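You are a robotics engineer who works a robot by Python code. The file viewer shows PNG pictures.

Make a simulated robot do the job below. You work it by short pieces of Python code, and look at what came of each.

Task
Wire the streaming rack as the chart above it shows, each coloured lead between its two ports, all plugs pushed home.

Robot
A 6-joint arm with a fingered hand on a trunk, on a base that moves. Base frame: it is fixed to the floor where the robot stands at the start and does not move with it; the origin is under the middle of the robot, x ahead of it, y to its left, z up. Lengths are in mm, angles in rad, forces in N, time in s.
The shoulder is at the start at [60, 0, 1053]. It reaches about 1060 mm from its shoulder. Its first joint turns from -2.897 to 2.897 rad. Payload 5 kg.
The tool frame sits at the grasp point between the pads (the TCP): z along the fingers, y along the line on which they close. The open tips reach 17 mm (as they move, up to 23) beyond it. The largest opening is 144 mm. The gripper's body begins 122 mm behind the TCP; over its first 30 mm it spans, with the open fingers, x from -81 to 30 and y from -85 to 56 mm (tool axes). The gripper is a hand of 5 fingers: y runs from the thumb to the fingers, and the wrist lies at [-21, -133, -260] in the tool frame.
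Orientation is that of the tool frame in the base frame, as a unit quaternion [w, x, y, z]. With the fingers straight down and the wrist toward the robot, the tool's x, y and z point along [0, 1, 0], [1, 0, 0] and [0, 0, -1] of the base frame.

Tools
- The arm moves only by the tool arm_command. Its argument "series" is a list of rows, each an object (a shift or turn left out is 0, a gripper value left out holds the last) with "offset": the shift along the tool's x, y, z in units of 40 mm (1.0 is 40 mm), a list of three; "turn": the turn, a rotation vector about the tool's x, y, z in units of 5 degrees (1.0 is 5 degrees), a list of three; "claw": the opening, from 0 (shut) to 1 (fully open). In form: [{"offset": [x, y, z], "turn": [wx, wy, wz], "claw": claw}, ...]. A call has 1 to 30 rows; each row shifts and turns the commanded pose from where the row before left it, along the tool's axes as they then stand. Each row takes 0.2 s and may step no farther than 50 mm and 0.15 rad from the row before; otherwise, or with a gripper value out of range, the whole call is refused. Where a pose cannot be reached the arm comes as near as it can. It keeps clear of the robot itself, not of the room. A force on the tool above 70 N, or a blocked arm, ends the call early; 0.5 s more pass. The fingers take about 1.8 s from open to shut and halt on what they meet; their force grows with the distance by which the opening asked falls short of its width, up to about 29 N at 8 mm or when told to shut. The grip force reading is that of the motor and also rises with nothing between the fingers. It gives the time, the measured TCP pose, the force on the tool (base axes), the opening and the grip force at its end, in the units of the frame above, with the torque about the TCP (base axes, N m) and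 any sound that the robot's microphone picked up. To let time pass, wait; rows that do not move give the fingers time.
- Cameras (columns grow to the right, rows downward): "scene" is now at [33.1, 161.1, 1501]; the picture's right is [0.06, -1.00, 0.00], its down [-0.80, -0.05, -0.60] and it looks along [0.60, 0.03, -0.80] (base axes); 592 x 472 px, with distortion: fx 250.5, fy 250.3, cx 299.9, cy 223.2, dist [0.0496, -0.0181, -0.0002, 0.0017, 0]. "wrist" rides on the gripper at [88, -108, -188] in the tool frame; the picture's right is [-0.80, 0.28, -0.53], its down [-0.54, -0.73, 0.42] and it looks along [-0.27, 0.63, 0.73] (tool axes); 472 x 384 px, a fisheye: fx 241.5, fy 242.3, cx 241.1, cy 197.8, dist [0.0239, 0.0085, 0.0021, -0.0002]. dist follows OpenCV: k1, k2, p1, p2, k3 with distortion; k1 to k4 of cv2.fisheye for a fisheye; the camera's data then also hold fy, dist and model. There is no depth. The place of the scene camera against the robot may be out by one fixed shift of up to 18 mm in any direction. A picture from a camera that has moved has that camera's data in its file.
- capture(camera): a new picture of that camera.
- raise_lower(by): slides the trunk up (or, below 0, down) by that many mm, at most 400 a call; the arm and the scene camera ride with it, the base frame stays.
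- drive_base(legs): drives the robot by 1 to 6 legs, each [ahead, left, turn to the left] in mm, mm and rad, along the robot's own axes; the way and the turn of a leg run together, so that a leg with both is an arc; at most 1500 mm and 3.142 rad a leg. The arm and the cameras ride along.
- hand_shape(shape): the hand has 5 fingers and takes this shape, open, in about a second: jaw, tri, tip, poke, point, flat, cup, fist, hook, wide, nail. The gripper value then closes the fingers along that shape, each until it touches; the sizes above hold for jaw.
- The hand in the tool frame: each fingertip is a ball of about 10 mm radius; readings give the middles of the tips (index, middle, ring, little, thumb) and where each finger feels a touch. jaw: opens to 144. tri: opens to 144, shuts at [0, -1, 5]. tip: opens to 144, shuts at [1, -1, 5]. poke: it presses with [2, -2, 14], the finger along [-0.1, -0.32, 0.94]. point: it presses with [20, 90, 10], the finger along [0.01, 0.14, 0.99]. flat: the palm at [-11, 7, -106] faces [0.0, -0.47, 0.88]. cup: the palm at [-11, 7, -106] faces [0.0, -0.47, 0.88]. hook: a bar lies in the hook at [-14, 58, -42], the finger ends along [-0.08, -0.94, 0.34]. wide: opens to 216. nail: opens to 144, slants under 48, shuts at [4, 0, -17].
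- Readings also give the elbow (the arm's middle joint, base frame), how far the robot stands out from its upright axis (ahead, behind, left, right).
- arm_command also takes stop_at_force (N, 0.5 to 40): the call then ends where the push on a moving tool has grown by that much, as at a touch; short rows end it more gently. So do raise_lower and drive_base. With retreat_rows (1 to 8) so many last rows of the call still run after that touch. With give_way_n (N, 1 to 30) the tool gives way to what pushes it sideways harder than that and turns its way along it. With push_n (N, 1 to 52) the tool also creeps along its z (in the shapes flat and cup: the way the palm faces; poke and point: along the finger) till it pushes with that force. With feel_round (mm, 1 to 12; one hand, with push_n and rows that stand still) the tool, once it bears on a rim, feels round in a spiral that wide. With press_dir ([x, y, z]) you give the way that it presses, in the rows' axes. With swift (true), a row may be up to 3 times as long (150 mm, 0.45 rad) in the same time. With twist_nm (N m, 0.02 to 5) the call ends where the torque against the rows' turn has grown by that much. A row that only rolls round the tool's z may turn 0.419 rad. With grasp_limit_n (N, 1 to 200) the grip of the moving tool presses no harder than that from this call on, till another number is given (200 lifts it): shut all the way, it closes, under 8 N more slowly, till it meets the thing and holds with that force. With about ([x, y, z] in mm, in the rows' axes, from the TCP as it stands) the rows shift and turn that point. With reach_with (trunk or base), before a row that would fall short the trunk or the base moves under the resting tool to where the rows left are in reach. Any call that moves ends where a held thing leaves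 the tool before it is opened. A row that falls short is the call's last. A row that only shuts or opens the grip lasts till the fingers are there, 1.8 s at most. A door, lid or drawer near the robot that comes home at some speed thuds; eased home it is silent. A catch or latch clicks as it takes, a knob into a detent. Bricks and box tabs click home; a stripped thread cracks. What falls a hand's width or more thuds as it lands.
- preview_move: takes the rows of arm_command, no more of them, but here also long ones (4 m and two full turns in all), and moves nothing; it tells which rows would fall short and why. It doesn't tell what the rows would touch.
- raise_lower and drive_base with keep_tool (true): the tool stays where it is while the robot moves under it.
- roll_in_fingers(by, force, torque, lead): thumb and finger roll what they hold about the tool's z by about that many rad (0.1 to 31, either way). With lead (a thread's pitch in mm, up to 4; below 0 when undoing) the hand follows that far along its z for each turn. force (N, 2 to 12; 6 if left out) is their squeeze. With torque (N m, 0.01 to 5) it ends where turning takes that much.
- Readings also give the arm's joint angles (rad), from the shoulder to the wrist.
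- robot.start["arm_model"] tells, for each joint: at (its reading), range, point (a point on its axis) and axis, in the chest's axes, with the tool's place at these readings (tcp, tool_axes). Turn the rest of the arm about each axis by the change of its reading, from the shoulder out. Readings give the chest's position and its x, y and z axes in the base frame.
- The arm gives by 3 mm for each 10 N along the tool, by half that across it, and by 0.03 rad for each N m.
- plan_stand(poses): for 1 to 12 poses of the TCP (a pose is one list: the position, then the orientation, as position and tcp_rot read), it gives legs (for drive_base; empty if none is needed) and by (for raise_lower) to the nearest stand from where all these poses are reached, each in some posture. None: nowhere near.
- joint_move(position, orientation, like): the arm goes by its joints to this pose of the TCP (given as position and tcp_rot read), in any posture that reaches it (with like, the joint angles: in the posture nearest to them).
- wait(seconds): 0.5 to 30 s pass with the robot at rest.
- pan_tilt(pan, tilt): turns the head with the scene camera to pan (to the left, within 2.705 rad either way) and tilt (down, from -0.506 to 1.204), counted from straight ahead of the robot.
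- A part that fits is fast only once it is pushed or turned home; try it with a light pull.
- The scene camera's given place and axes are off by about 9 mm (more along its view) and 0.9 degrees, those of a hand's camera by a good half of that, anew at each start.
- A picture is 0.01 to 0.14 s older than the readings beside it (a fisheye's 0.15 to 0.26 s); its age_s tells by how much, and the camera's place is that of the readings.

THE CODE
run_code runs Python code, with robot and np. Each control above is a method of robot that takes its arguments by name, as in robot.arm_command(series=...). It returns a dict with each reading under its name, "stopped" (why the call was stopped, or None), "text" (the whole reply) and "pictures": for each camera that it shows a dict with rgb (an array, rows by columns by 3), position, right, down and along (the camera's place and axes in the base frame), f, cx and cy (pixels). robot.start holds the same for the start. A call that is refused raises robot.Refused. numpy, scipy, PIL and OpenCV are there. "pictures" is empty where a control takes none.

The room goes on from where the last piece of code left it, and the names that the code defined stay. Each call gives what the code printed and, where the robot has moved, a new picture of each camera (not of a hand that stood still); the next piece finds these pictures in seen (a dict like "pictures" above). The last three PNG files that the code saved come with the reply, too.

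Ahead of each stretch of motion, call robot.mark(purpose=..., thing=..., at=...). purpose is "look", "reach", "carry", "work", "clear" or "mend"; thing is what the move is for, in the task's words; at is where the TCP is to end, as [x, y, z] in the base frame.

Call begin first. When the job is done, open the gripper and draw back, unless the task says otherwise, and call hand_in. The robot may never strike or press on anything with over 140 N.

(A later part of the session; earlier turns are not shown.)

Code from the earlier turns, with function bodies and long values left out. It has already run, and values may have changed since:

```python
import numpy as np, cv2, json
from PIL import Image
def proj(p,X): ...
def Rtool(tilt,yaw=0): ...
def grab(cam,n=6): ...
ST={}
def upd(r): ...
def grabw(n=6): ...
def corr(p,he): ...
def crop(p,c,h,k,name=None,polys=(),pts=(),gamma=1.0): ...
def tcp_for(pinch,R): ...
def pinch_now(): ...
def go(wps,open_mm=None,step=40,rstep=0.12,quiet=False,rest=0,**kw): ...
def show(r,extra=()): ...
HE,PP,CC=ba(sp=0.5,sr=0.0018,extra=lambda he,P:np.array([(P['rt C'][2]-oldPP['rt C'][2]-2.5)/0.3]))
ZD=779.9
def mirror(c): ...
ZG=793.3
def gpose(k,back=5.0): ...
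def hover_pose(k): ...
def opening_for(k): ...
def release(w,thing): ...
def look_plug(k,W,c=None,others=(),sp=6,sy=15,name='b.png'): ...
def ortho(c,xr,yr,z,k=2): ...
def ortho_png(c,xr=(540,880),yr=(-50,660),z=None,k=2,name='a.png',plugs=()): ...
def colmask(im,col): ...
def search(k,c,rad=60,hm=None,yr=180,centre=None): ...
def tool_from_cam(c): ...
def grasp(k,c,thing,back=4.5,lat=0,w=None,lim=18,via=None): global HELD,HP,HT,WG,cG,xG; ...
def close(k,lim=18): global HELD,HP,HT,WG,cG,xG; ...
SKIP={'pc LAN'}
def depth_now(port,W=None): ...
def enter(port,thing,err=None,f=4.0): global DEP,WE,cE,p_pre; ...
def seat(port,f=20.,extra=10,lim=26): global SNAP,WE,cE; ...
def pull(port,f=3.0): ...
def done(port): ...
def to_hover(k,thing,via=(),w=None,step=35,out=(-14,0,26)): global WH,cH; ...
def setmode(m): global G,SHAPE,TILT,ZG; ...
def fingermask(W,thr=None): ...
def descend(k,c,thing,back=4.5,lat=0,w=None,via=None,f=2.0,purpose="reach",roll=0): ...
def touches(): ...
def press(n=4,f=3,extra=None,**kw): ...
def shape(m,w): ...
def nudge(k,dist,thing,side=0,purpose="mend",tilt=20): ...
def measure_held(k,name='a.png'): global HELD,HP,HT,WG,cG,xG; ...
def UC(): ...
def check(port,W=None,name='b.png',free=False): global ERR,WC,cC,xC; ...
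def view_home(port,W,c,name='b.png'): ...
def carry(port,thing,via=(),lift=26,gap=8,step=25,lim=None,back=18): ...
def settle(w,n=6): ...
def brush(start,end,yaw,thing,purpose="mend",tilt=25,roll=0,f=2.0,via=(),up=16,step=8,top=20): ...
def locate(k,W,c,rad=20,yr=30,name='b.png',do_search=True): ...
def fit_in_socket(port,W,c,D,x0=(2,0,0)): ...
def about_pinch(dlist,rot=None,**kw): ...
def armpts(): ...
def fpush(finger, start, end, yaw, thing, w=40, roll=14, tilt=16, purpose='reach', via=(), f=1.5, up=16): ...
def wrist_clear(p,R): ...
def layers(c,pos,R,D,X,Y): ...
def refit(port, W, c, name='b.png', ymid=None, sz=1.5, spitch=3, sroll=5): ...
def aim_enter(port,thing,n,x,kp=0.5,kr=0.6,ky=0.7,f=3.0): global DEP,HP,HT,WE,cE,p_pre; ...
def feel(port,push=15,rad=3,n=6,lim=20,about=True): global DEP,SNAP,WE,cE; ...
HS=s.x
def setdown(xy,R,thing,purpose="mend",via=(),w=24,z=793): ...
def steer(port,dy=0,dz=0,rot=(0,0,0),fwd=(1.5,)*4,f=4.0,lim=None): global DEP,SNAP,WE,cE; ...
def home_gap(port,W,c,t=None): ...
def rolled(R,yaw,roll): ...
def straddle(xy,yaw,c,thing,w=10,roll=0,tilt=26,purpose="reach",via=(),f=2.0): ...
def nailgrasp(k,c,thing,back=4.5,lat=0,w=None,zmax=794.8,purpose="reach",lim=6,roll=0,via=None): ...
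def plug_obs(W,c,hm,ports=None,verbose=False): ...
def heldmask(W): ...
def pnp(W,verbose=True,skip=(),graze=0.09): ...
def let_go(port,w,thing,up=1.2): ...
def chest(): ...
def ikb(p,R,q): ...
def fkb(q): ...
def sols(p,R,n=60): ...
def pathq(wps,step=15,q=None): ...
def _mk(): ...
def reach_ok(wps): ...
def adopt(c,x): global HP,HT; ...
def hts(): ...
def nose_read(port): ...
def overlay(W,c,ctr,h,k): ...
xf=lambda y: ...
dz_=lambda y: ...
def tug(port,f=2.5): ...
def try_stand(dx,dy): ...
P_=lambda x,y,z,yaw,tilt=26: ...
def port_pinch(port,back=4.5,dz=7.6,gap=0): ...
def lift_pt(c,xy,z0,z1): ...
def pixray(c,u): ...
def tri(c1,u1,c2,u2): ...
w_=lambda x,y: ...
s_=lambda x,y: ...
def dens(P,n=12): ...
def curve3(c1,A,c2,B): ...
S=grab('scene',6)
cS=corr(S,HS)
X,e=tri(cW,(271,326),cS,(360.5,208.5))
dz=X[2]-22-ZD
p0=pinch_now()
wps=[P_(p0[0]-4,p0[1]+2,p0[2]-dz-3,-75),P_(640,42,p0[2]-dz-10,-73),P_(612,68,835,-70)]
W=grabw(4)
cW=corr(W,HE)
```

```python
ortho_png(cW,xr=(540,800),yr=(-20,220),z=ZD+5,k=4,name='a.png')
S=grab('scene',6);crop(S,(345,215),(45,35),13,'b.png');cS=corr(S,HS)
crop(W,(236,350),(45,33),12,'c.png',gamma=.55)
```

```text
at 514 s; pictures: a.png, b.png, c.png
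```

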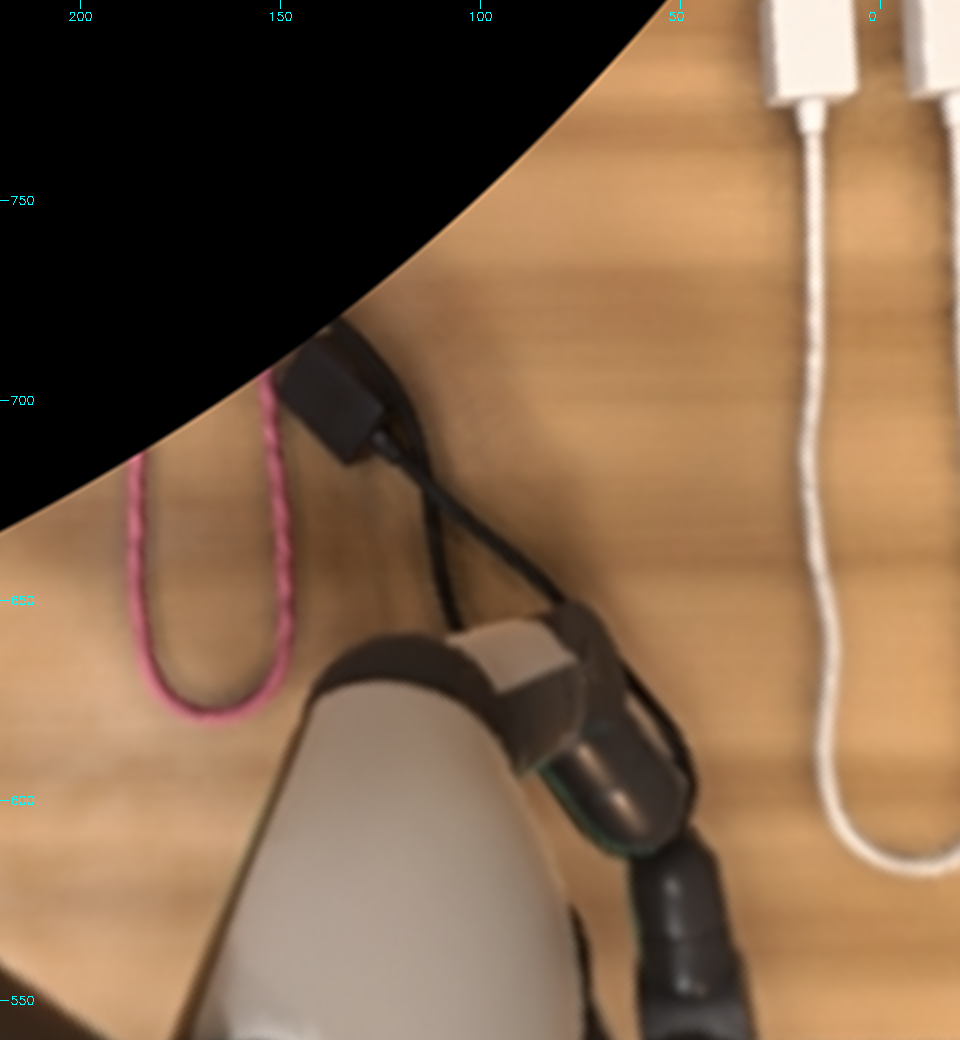

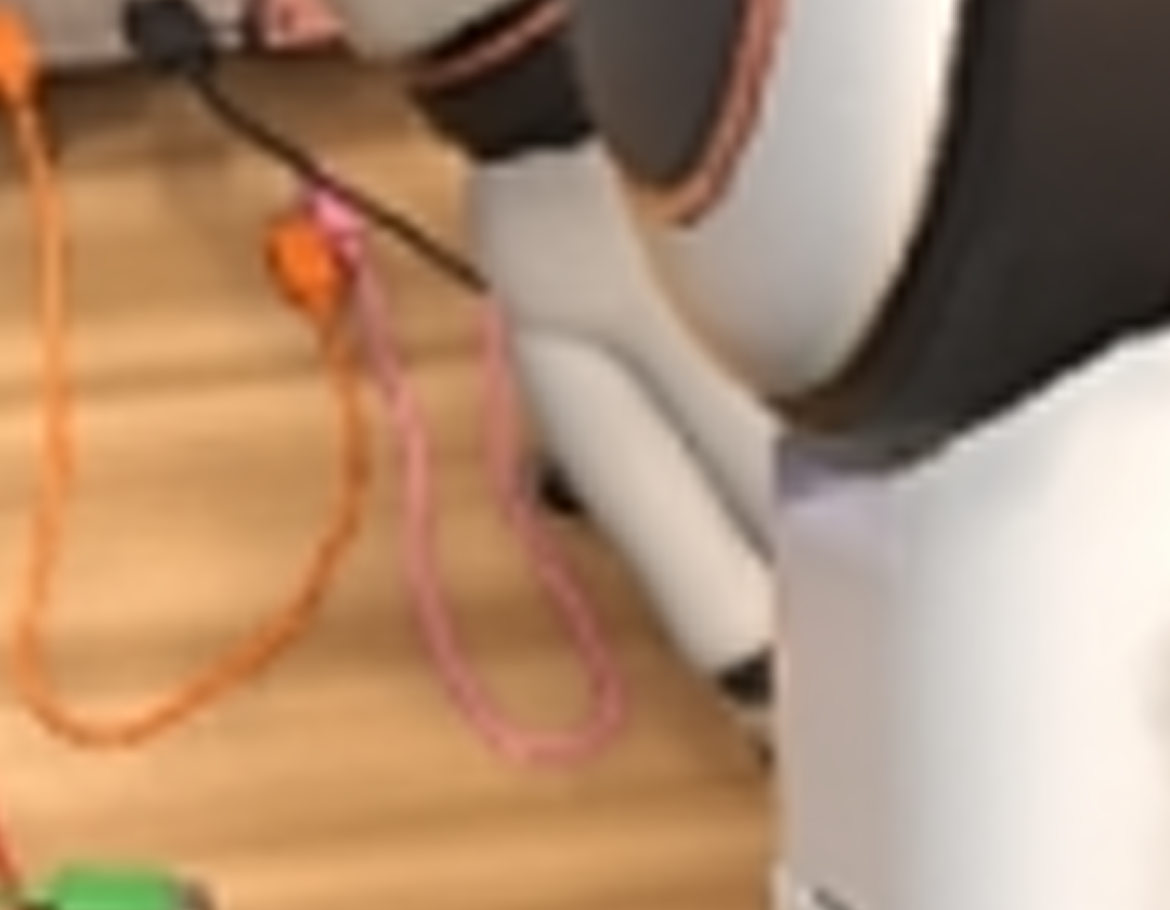

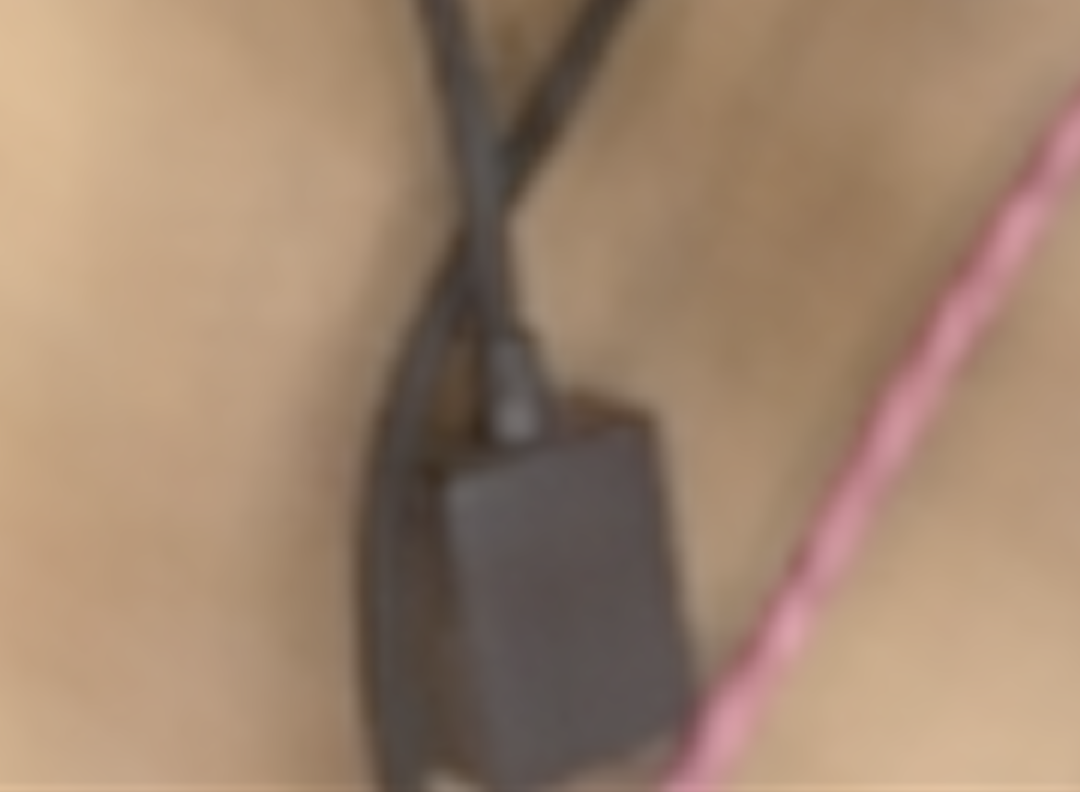

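```python
wps=[P_(612,58,810,-72),P_(612,55,795.5,-72)]
assert reach_ok(wps)
go(wps,step=10,rest=0,stop_at_force=2.8)
robot.mark(purpose="mend",thing="black lead",at=P_(630,62,825,15)[0].round().tolist())
r=upd(robot.arm_command(series=[{'claw':13/144},{}]));
wps=[P_(612,55,815,-72),P_(622,58,832,-30),P_(630,62,828,15)]
assert reach_ok(wps)
go(wps,step=14,rest=3)
WH=grabw(4);cH=pnp(WH,skip=SKIP)
ortho_png(cH,xr=(540,880),yr=(-40,280),z=ZD+3,k=3.4,name='a.png')
```

```text
ik err 0.0 margins [2.76 1.5  0.87 1.73 1.14 0.39] end [ 0.11  0.56  0.    1.7  -1.13  1.72  2.61]
t 515.9 pinch [612.2  54.5 796.8] tilt 26.0 yaw -71.4 roll -0.1 F [0.2, 0.1, -0.6] open 0.0 gf 3.1 tips [4.8, 9.5, -15.4] [3.6, -12.0, -17.7] stop None
ik err 0.0 margins [2.52 1.48 0.19 1.32 1.13 0.43] end [ 0.34  0.01  0.    2.37 -1.54  0.35  2.37]
t 521.0 pinch [630.5  61.8 827.2] tilt 26.0 yaw 14.8 roll -0.1 F [-0.5, -0.3, -0.5] open 13.2 gf 0.2 tips [3.4, 17.1, -16.0] [2.9, -18.1, -17.8] stop None
    mean force: [-0.05, 0.0, 0.2]
pnp n 5 shift px [0.75 1.21] d [-0.4 -1.1 -0.3] [ 0.2 -2.6  0.5] rms 0.1
at 521 s; pictures: scene, wrist, a.png
```

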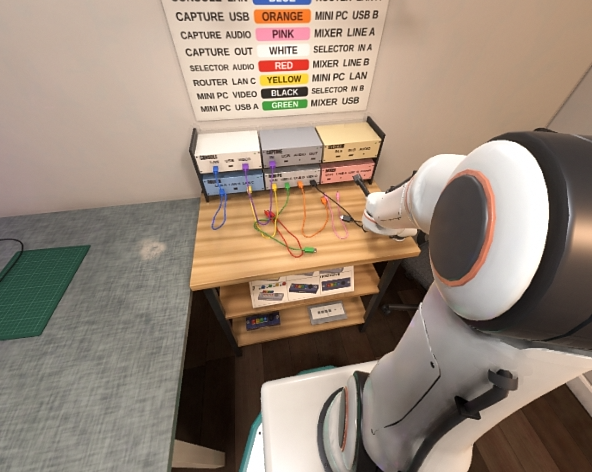

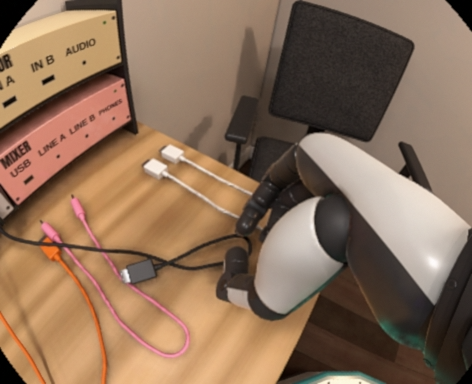

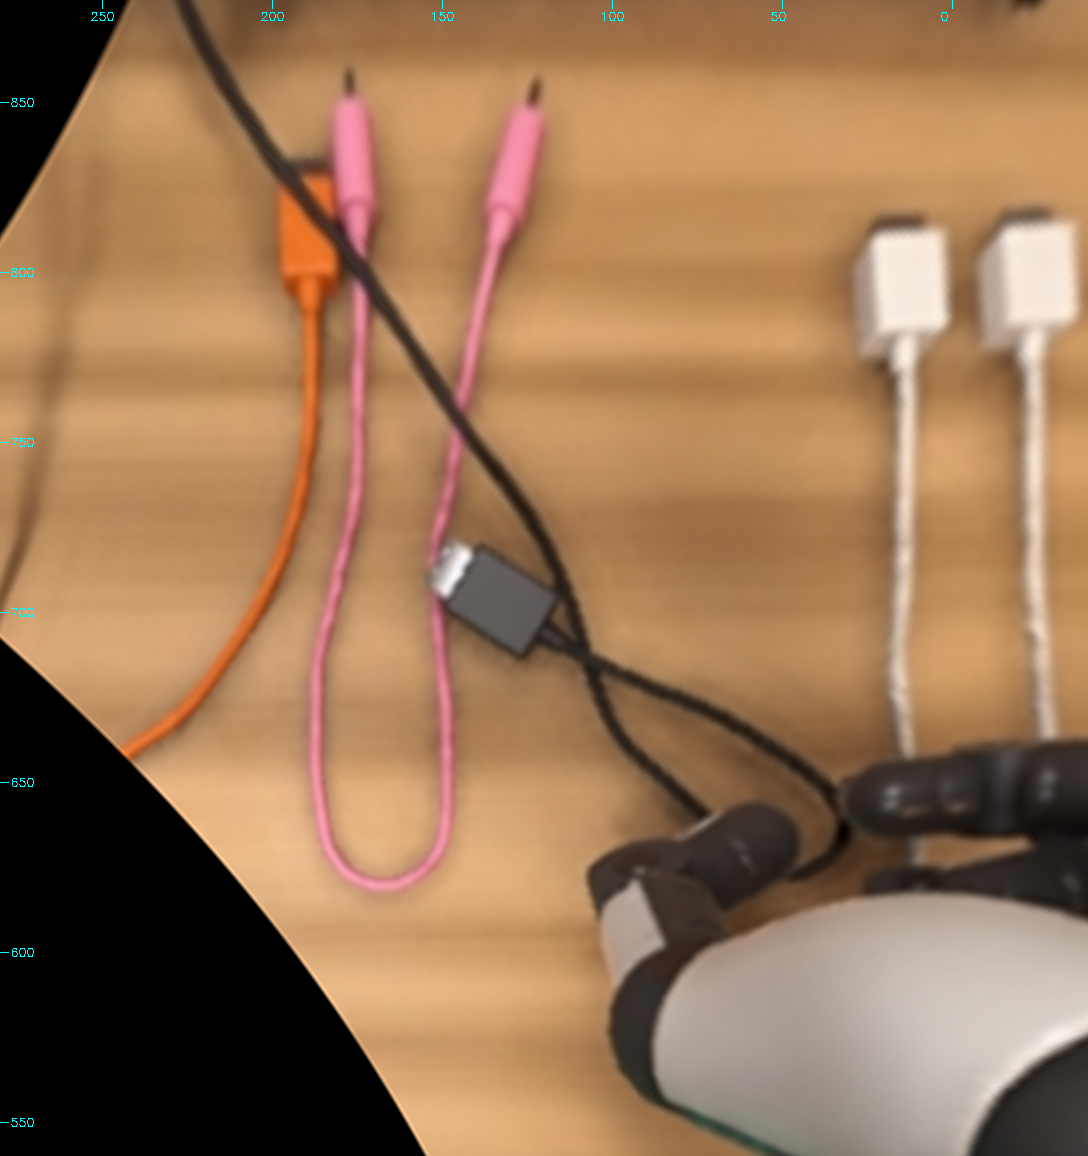

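```python
q=lift_pt(cH,(674,80),ZD+3,ZD+4.5);print(q)
straddle(q[:2],54,cH,"black lead",w=14,roll=1.5,f=2.8,purpose="mend",via=[P_(655,72,822,38)])
r=press(5,f=3.5,extra={'claw':0},grasp_limit_n=6);touches();print(hts())
W=grabw(3);crop(W,UC(),(60,55),7,'a.png',gamma=.7)
```

```text
[673.51048731  80.53515981 784.4       ]
ik err 0.0 margins [2.3  1.49 0.2  0.9  2.5  0.34] end [ 0.56  0.24  0.    2.18 -1.56 -0.36  2.09]
['would fall short: row 4 (row 4: joint 6 at its end (1 is at the shoulder); short by 7.0 mm and 0.105 rad; another posture of the arm reaches the last pose; with reach_with the robot looks for a place from which the rows are in reach)']
Traceback (most recent call last):
  File "code209", line 2, in <module>
    straddle(q[:2],54,cH,"black lead",w=14,roll=1.5,f=2.8,purpose="mend",via=[P_(655,72,822,38)])
    ~~~~~~~~^^^^^^^^^^^^^^^^^^^^^^^^^^^^^^^^^^^^^^^^^^^^^^^^^^^^^^^^^^^^^^^^^^^^^^^^^^^^^^^^^^^^^
  File "code125", line 6, in straddle
    if not reach_ok(wps+[(tcp_for(g,R),R)]): raise Exception('reach')
                                             ^^^^^^^^^^^^^^^^^^^^^^^^
Exception: reach
at 521 s; pictures: scene, wrist
```

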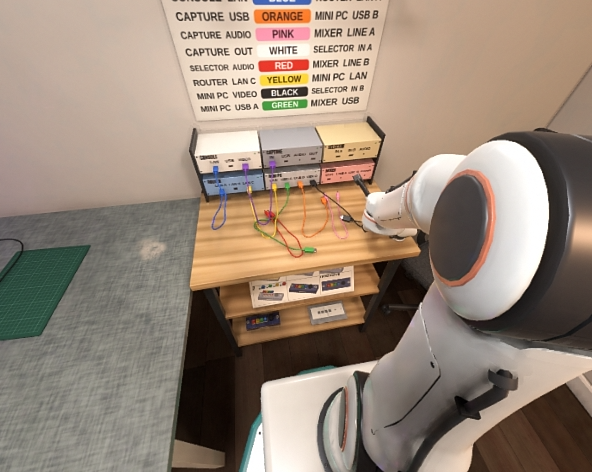

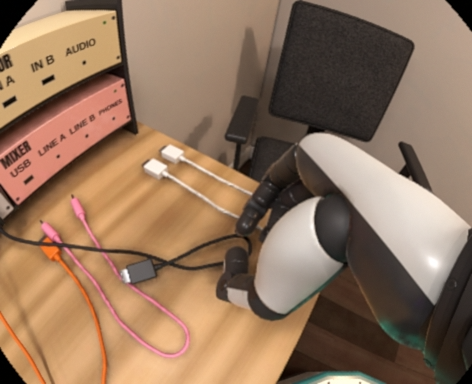

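```python
for yw in (28,33,38,43,48):
    R=rolled(Rtool(26,yw),yw,1.5);g=np.r_[q[:2],ZG]
    print(yw,reach_ok([P_(655,72,822,(yw+15)/2),(tcp_for(g+[0,0,13],R),R),(tcp_for(g,R),R)]))
print(robot.start['arm_model'] if False else '')
```

```text
ik err 0.0 margins [2.48 1.51 0.22 0.83 2.57 0.21] end [ 0.38  0.17  0.    2.28 -2.03  0.14  2.79]
28 True
ik err 3.0 margins [2.45 1.51 0.22 0.56 2.6  0.  ] end [ 0.41  0.18  0.    2.27 -2.3   0.06  3.  ]
33 True
ik err 0.0 margins [2.41 1.5  0.21 1.1  2.59 0.51] end [ 0.46  0.19  0.    2.26 -0.82 -0.09  1.51]
['would fall short: row 4, 5 (row 4: joint 6 at its end (1 is at the shoulder); short by 7.0 mm and 0.052 rad; another posture of the arm reaches the last pose; with reach_with the robot looks for a place from which the rows are in reach)']
38 False
ik err 0.0 margins [2.37 1.49 0.21 0.97 2.61 0.4 ] end [ 0.49  0.2   0.    2.24 -1.27 -0.17  1.9 ]
['would fall short: row 4, 5 (row 4: joint 6 at its end (1 is at the shoulder); short by 14.0 mm and 0.122 rad; another posture of the arm reaches the last pose; with reach_with the robot looks for a place from which the rows are in reach)']
43 False
ik err 0.0 margins [2.34 1.49 0.2  1.11 2.6  0.53] end [ 0.53  0.22  0.    2.22 -1.44 -0.26  2.02]
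['would fall short: row 4, 5 (row 4: joint 6 at its end (1 is at the shoulder); short by 9.0 mm and 0.105 rad; another posture of the arm reaches the last pose; with reach_with the robot looks for a place from which the rows are in reach)']
48 False
at 521 s; pictures: scene, wrist
```

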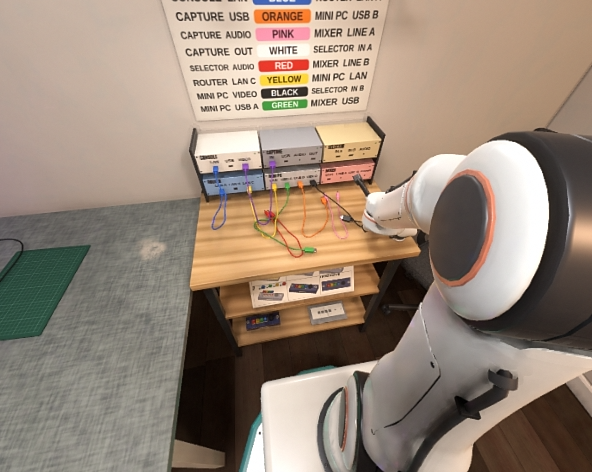

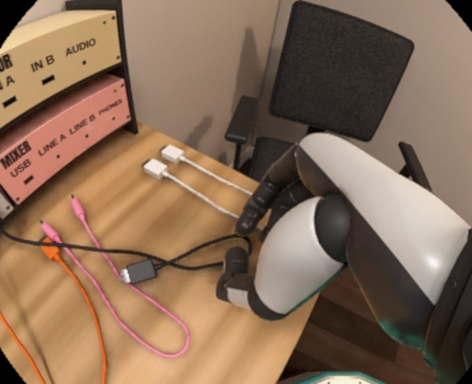

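```python
straddle((672.5,78.5),26,cH,"black lead",w=15,roll=1.5,f=2.8,purpose="mend",via=[P_(655,72,822,21)])
r=press(5,f=3.5,extra={'claw':0},grasp_limit_n=6);touches();print(hts())
W=grabw(3);crop(W,UC(),(75,60),6,'a.png',gamma=.7)
```

```text
ik err 0.0 margins [2.49 1.51 0.22 0.93 2.56 0.29] end [ 0.37  0.17  0.    2.28 -1.93  0.18  2.71]
t 524.6 pinch [672.   78.6 793.4] tilt 26.0 yaw 25.9 roll -1.3 F [-0.5, -0.3, -0.1] open 15.6 gf 0.2 tips [4.6, 18.2, -15.1] [2.7, -19.1, -18.4] stop stopped in row 10: the force on the tool changed by as much as was asked; the commanded pose now lies on the row's line, as far along as the tool got
    stopped in row 10: the force on the tool changed by as much as was asked; the commanded pose now lies on the row's line, as far along as the tool got
t 527.2 pinch [672.1  78.5 792.9] tilt 26.0 yaw 25.8 roll -1.3 F [-1.3, 1.1, 3.3] open 0.0 gf 5.6 tips [5.3, 5.6, -15.5] [4.3, -12.3, -17.4] stop None
    mean force: [-0.38, 0.89, 3.26]
    torque: [0.05, 0.03, 0.0]
[None, None]
at 527 s; pictures: scene, wrist, a.png
```

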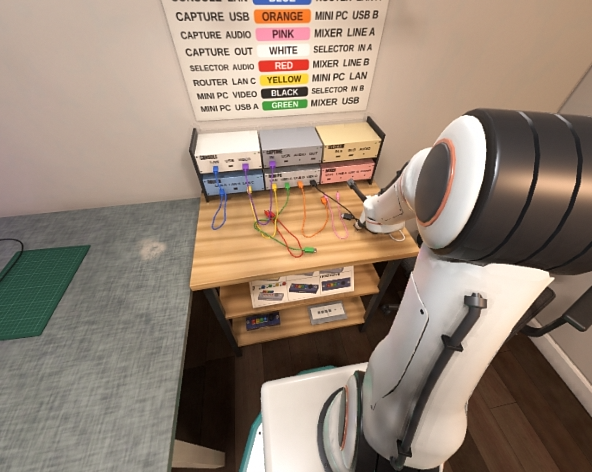

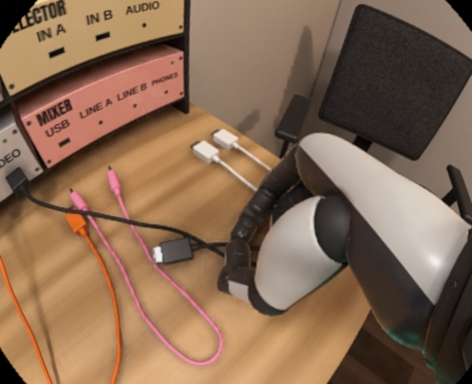

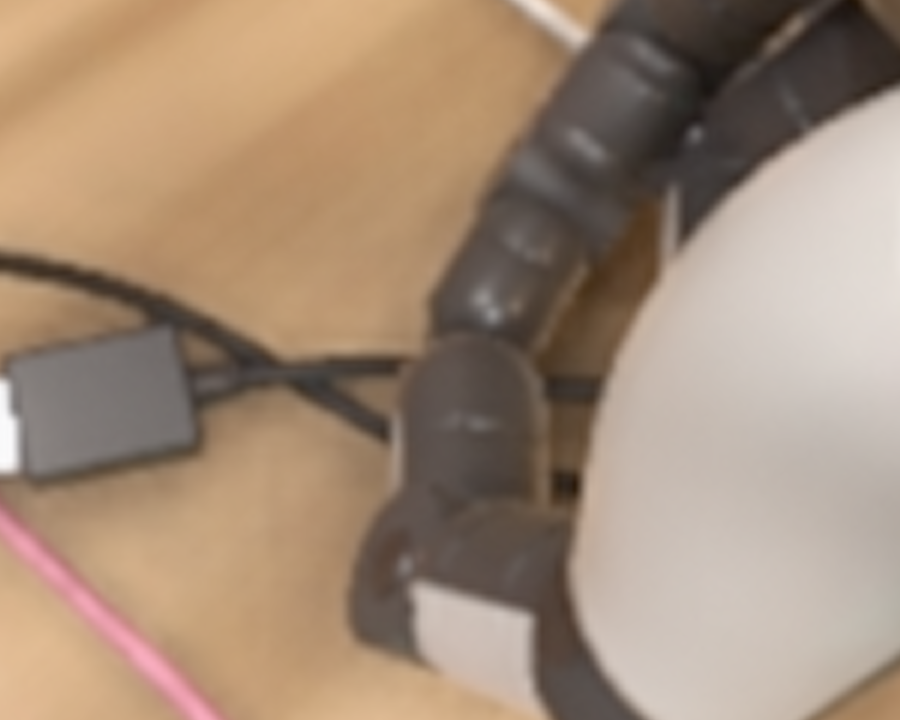

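```python
robot.mark(purpose="carry",thing="black lead",at=P_(612,85,796,-45)[0].round().tolist())
wps=[P_(672,78,810,24),P_(668,76,838,15),P_(640,72,842,-15),P_(612,85,825,-45)]
assert reach_ok(wps)
go(wps,step=14,rest=3)
W=grabw(4);cW=corr(W,HE);ortho_png(cW,xr=(540,800),yr=(-20,220),z=ZD+5,k=4,name='a.png')
```

```text
ik err 0.0 margins [2.53 1.54 0.28 1.21 1.43 0.47] end [ 0.02  0.31  0.    1.99 -1.22  1.43  2.53]
t 530.7 pinch [613.6  84.6 825.3] tilt 26.1 yaw -44.8 roll -0.0 F [-0.3, -0.6, 0.0] open 0.0 gf 5.9 tips [5.3, 5.6, -15.5] [4.3, -12.3, -17.4] stop None
    mean force: [-0.13, 0.46, 0.22]
at 531 s; pictures: scene, wrist, a.png
```

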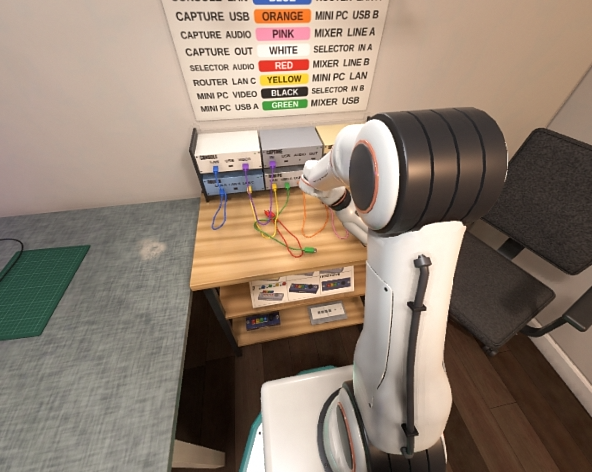

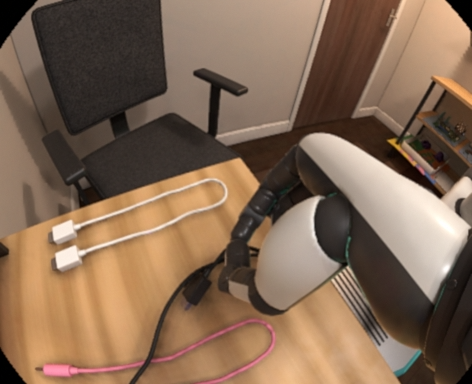

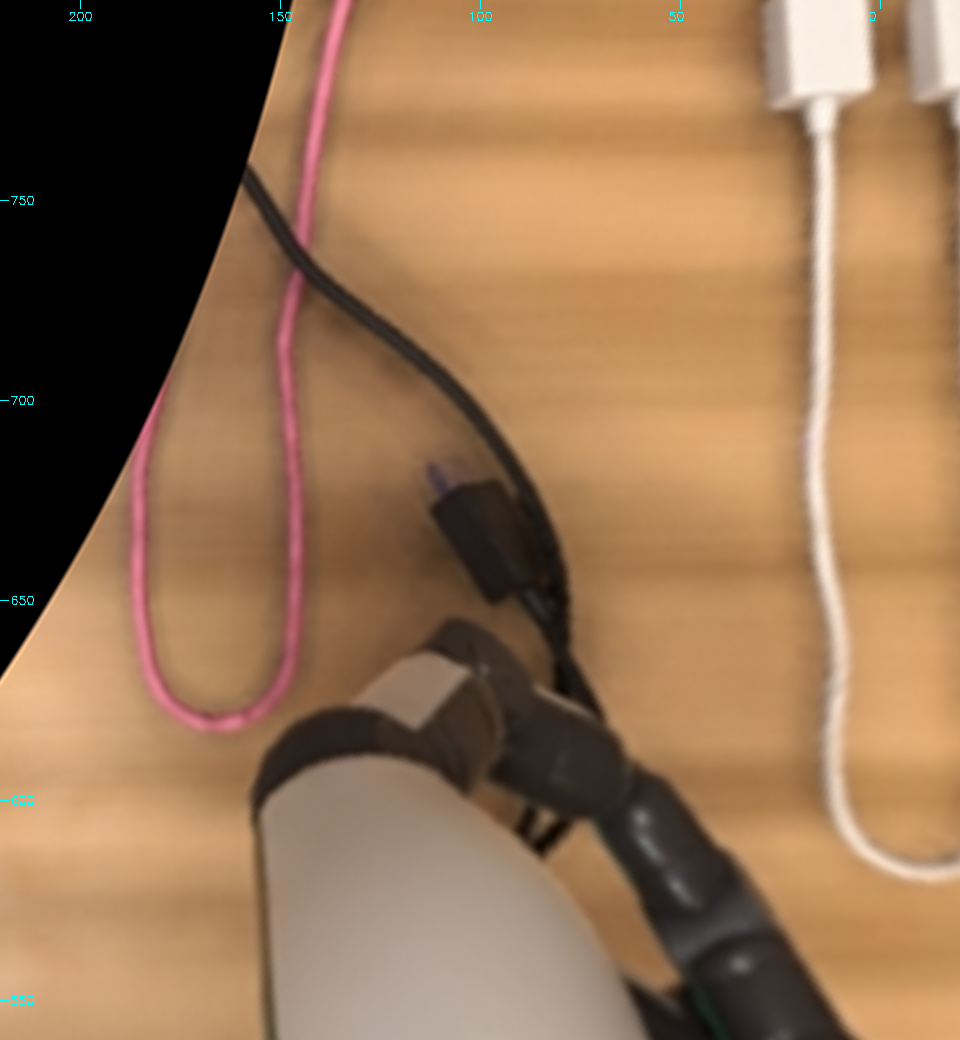

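```python
a=np.array([842,225,833.])
wps=[P_(595,92,850,-75),P_(555,100,858,-100)]
w2=[P_(505,108,860,-104)]
print(np.linalg.norm(np.array([505,108,860])-a))
assert reach_ok(wps+w2)
robot.mark(purpose="mend",thing="black lead",at=w2[0][0].round().tolist())
go(wps,step=16,quiet=True)
go(w2,step=6,rest=2,stop_at_force=2.6)
W=grabw(4);cW=corr(W,HE);Image.fromarray(W['rgb'].astype(np.uint8)).resize((944,768),Image.LANCZOS).save('a.png')
S=grab('scene',6);crop(S,(345,235),(60,50),9,'b.png');cS=corr(S,HS)
```

```text
357.7527078863275
ik err 0.0 margins [2.72 1.57 0.63 1.66 0.74 0.24] end [ 0.15  0.39  0.    1.77 -1.01  2.09  2.76]
t 536.3 pinch [505.3 108.  861.6] tilt 26.2 yaw -103.9 roll -0.1 F [1.1, 0.9, -0.9] open 0.0 gf 6.3 tips [5.3, 5.6, -15.5] [4.3, -12.3, -17.4] stop None
    mean force: [1.05, 0.33, -0.33]
at 536 s; pictures: scene, wrist, a.png, b.png
```

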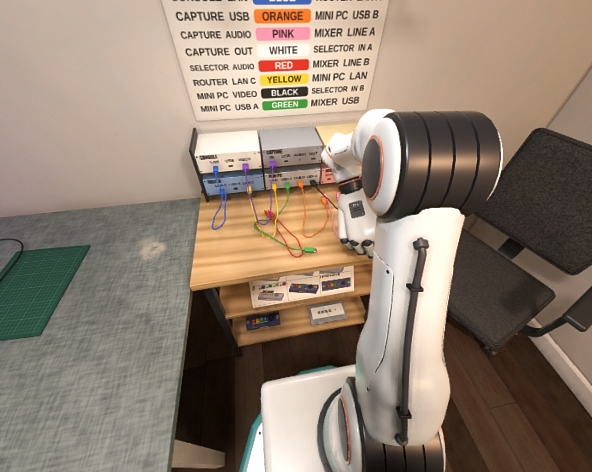

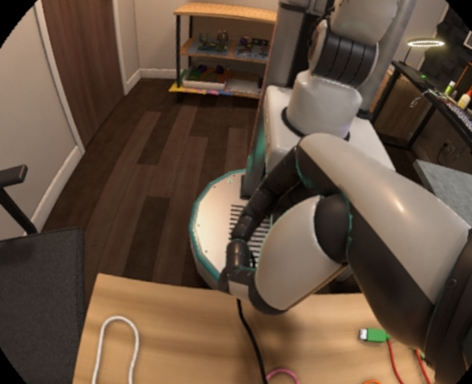

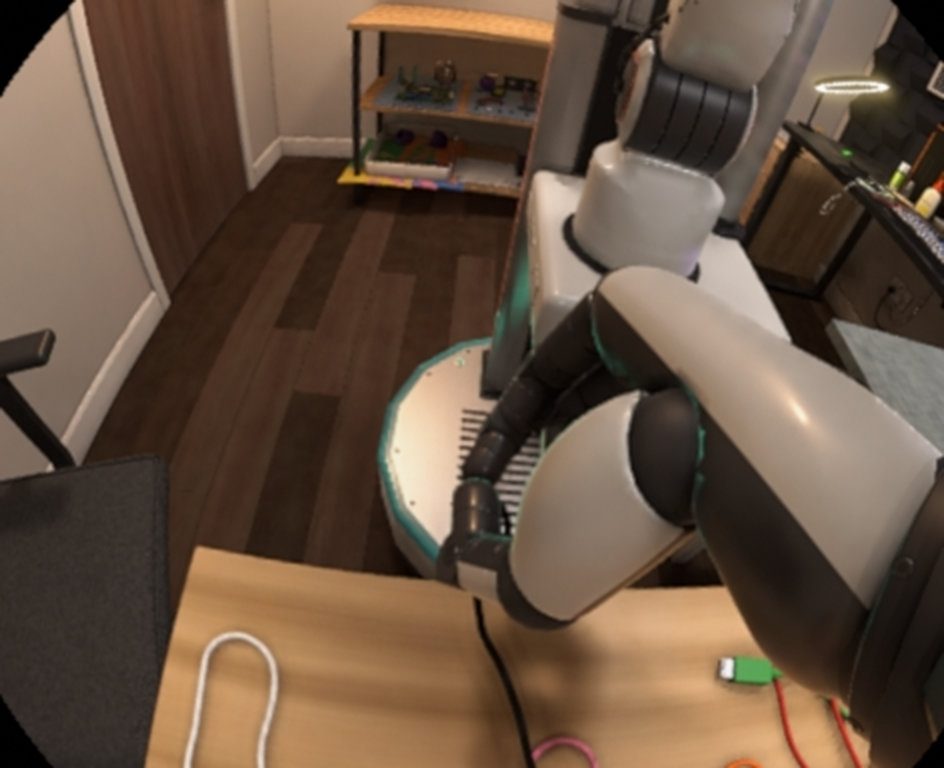

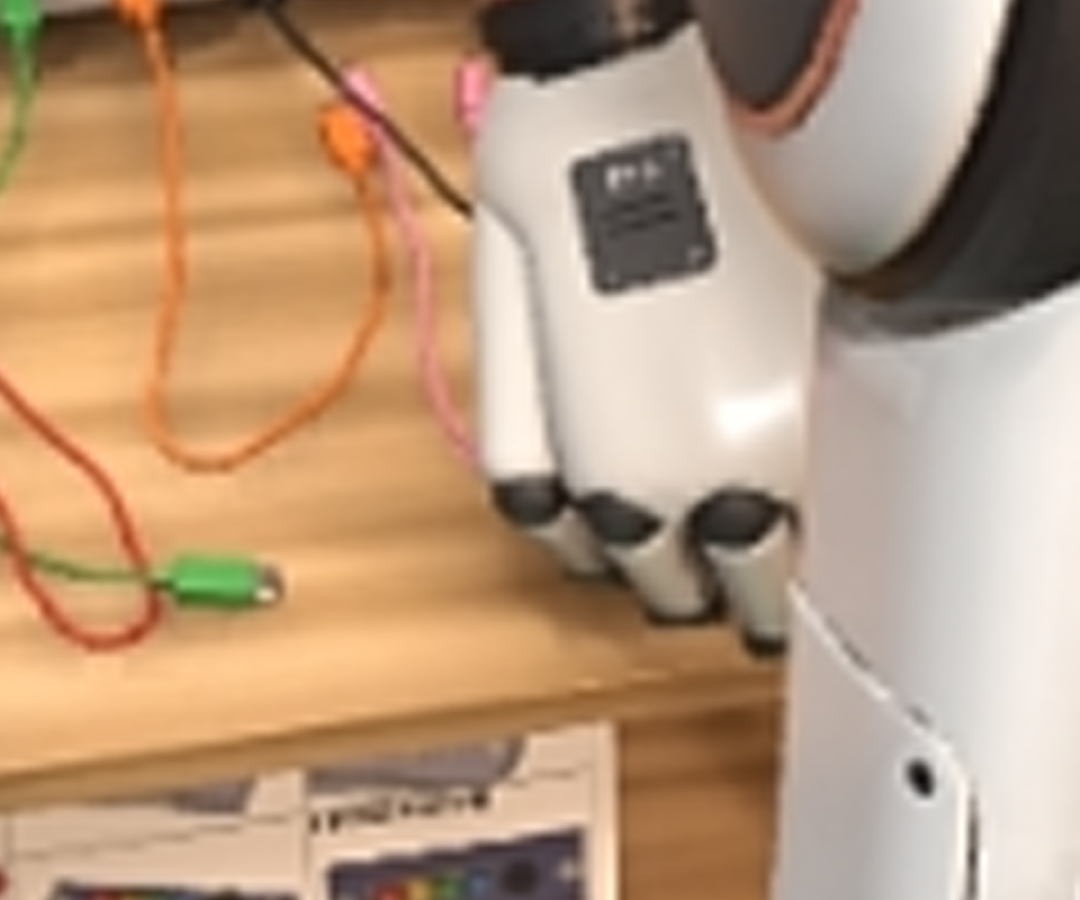

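```python
W=grabw(8);crop(W,(245,280),(55,50),9,'a.png',gamma=.5);print(ST['r']['touch'] if 'touch' in ST['r'] else None)
o=np.array(cW['position'])
for d in [(0,0,-55),(40,0,-40),(30,-30,-40),(0,-45,-35),(50,20,-25)]:
    print(d,proj(cW,pinch_now()+d).round())
```

```text
None
(0, 0, -55) [235. 262.]
(40, 0, -40) [234. 293.]
(30, -30, -40) [205. 280.]
(0, -45, -35) [194. 250.]
(50, 20, -25) [257. 301.]
at 536 s; pictures: a.png
```

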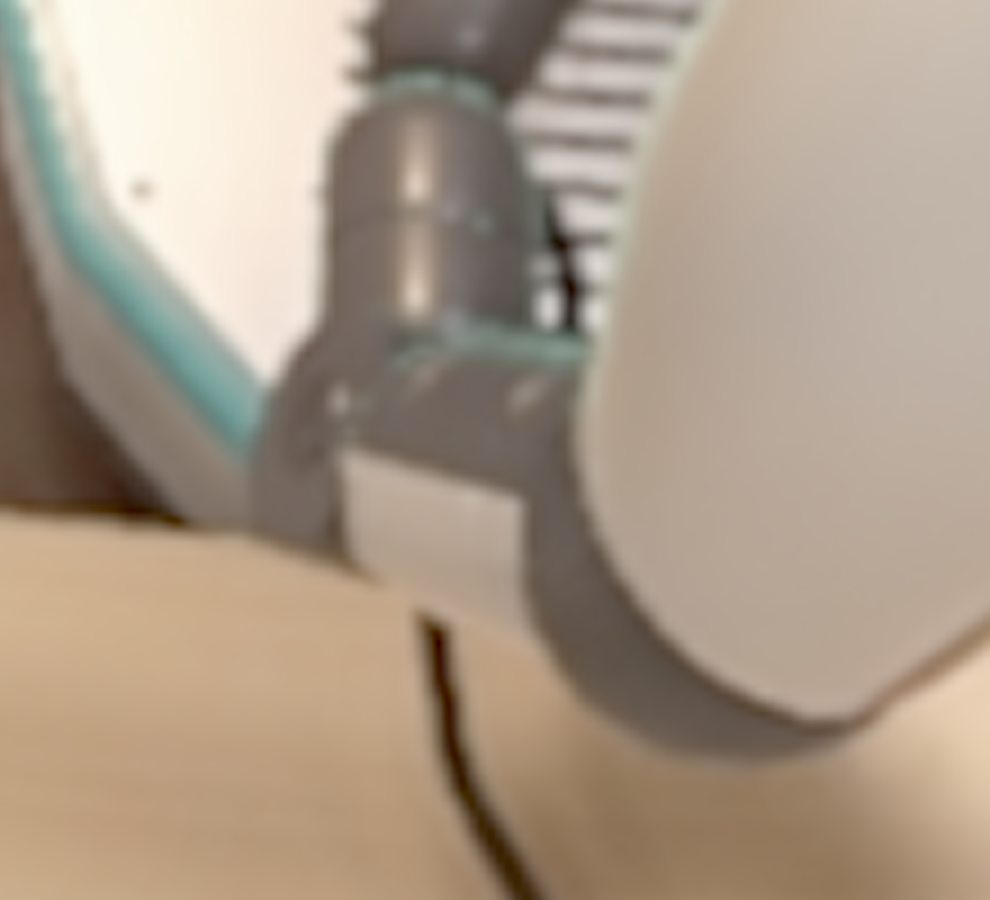

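```python
wps=[P_(560,80,866,-104),P_(598,62,862,-104),P_(598,62,842,-104),P_(582,82,818,-104),P_(570,98,798,-102)]
assert reach_ok(wps)
robot.mark(purpose="carry",thing="black lead",at=wps[-1][0].round().tolist())
go(wps,step=14,rest=2)
W=grabw(4);cW=corr(W,HE);ortho_png(cW,xr=(520,780),yr=(-20,220),z=ZD+5,k=4,name='a.png')
```

```text
ik err 0.0 margins [2.67 1.4  0.88 1.72 0.61 0.22] end [ 0.14  0.63  0.    1.57 -0.99  2.03  2.78]
t 539.9 pinch [570.8  96.1 802.2] tilt 25.9 yaw -102.5 roll -1.3 F [0.5, -4.5, 13.4] open 0.0 gf 6.1 tips [5.3, 5.6, -15.5] [4.3, -12.3, -17.4] stop None
    mean force: [1.09, -5.2, 13.22]
    touch: [-, -, -, -, [-8.0, -38.9, -19.0]]
at 543 s; pictures: scene, wrist, a.png
```

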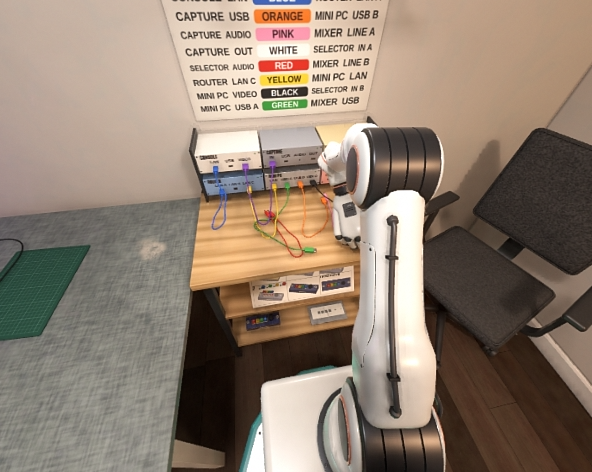

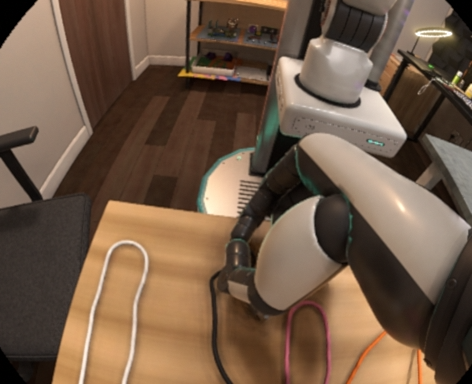

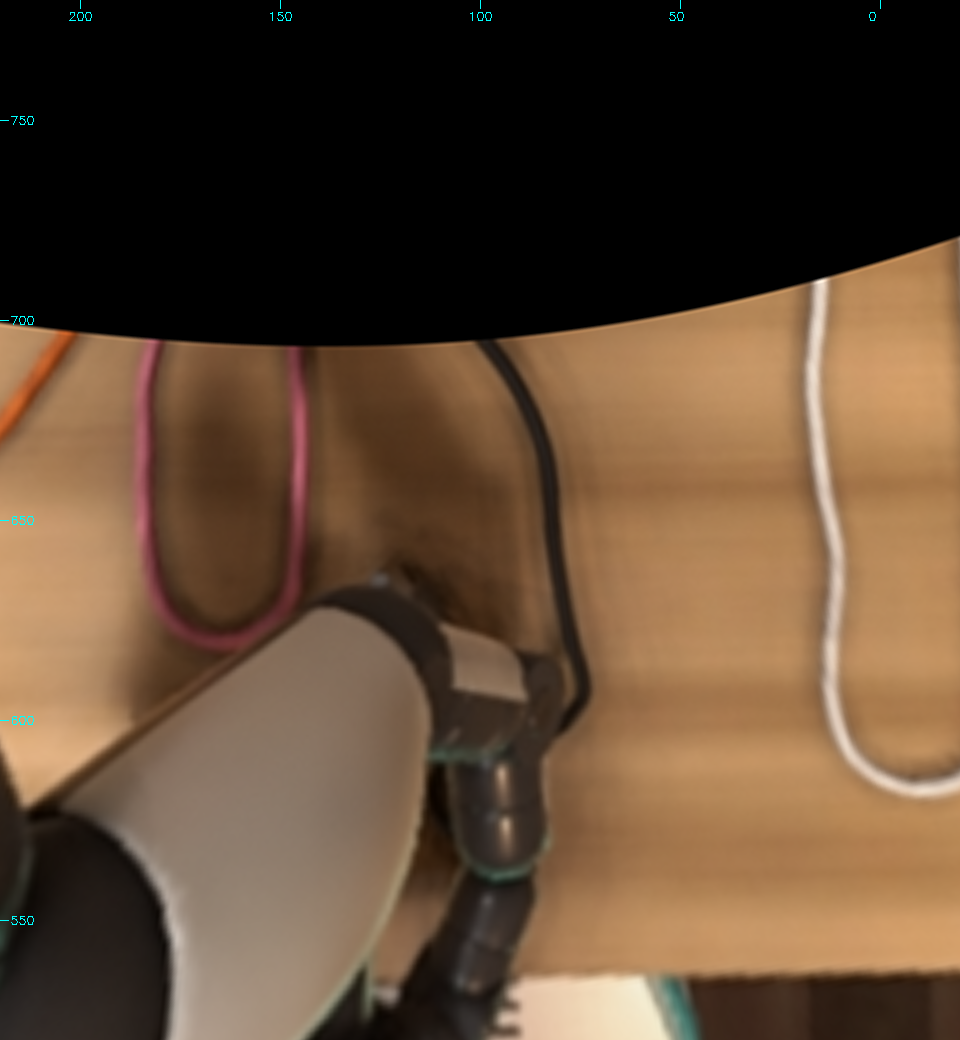

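```python
R=ST['R'].copy();p0=pinch_now()
robot.mark(purpose="clear",thing="black lead",at=P_(640,170,840,-30)[0].round().tolist())
r=upd(robot.arm_command(series=[{'claw':14/144,'offset':(R.T@[0,0,3.5]/40).tolist()},{},{}]));show(r)
wps=[P_(572,97,828,-101),P_(600,130,845,-65),P_(650,185,838,-30)]
assert reach_ok(wps)
go(wps,step=20,rest=3)
WH=grabw(4);cH=pnp(WH,skip=SKIP)
ortho_png(cH,xr=(540,880),yr=(-40,330),z=ZD+3,k=3,name='a.png')
S=grab('scene',6);cS=corr(S,HS);ortho_png(cS,xr=(530,880),yr=(-40,500),z=ZD+2,k=2,name='b.png')
```

```text
t 545.2 pinch [570.6  97.1 800.5] tilt 26.1 yaw -102.1 roll -0.1 F [-1.4, -1.0, 0.7] open 14.9 gf 0.1 tips [3.9, 17.9, -15.4] [2.8, -19.8, -18.2] stop None
    mean force: [-0.12, -0.62, 2.37]
ik err 0.0 margins [2.68 1.46 0.58 1.63 0.78 0.27] end [-0.18  0.29  0.    1.99 -1.23  1.41  2.49]
t 548.6 pinch [649.1 185.7 838.5] tilt 25.7 yaw -30.2 roll -0.0 F [0.2, 0.5, 0.3] open 14.7 gf 0.1 tips [3.9, 17.9, -15.4] [3.0, -19.6, -17.3] stop None
    mean force: [0.34, 0.0, 0.09]
pnp n 4 shift px [ 1.14 -0.2 ] d [-1.3  0.  -0.1] [ 1.7 -2.  -2.2] rms 0.08
at 549 s; pictures: scene, wrist, a.png, b.png
```

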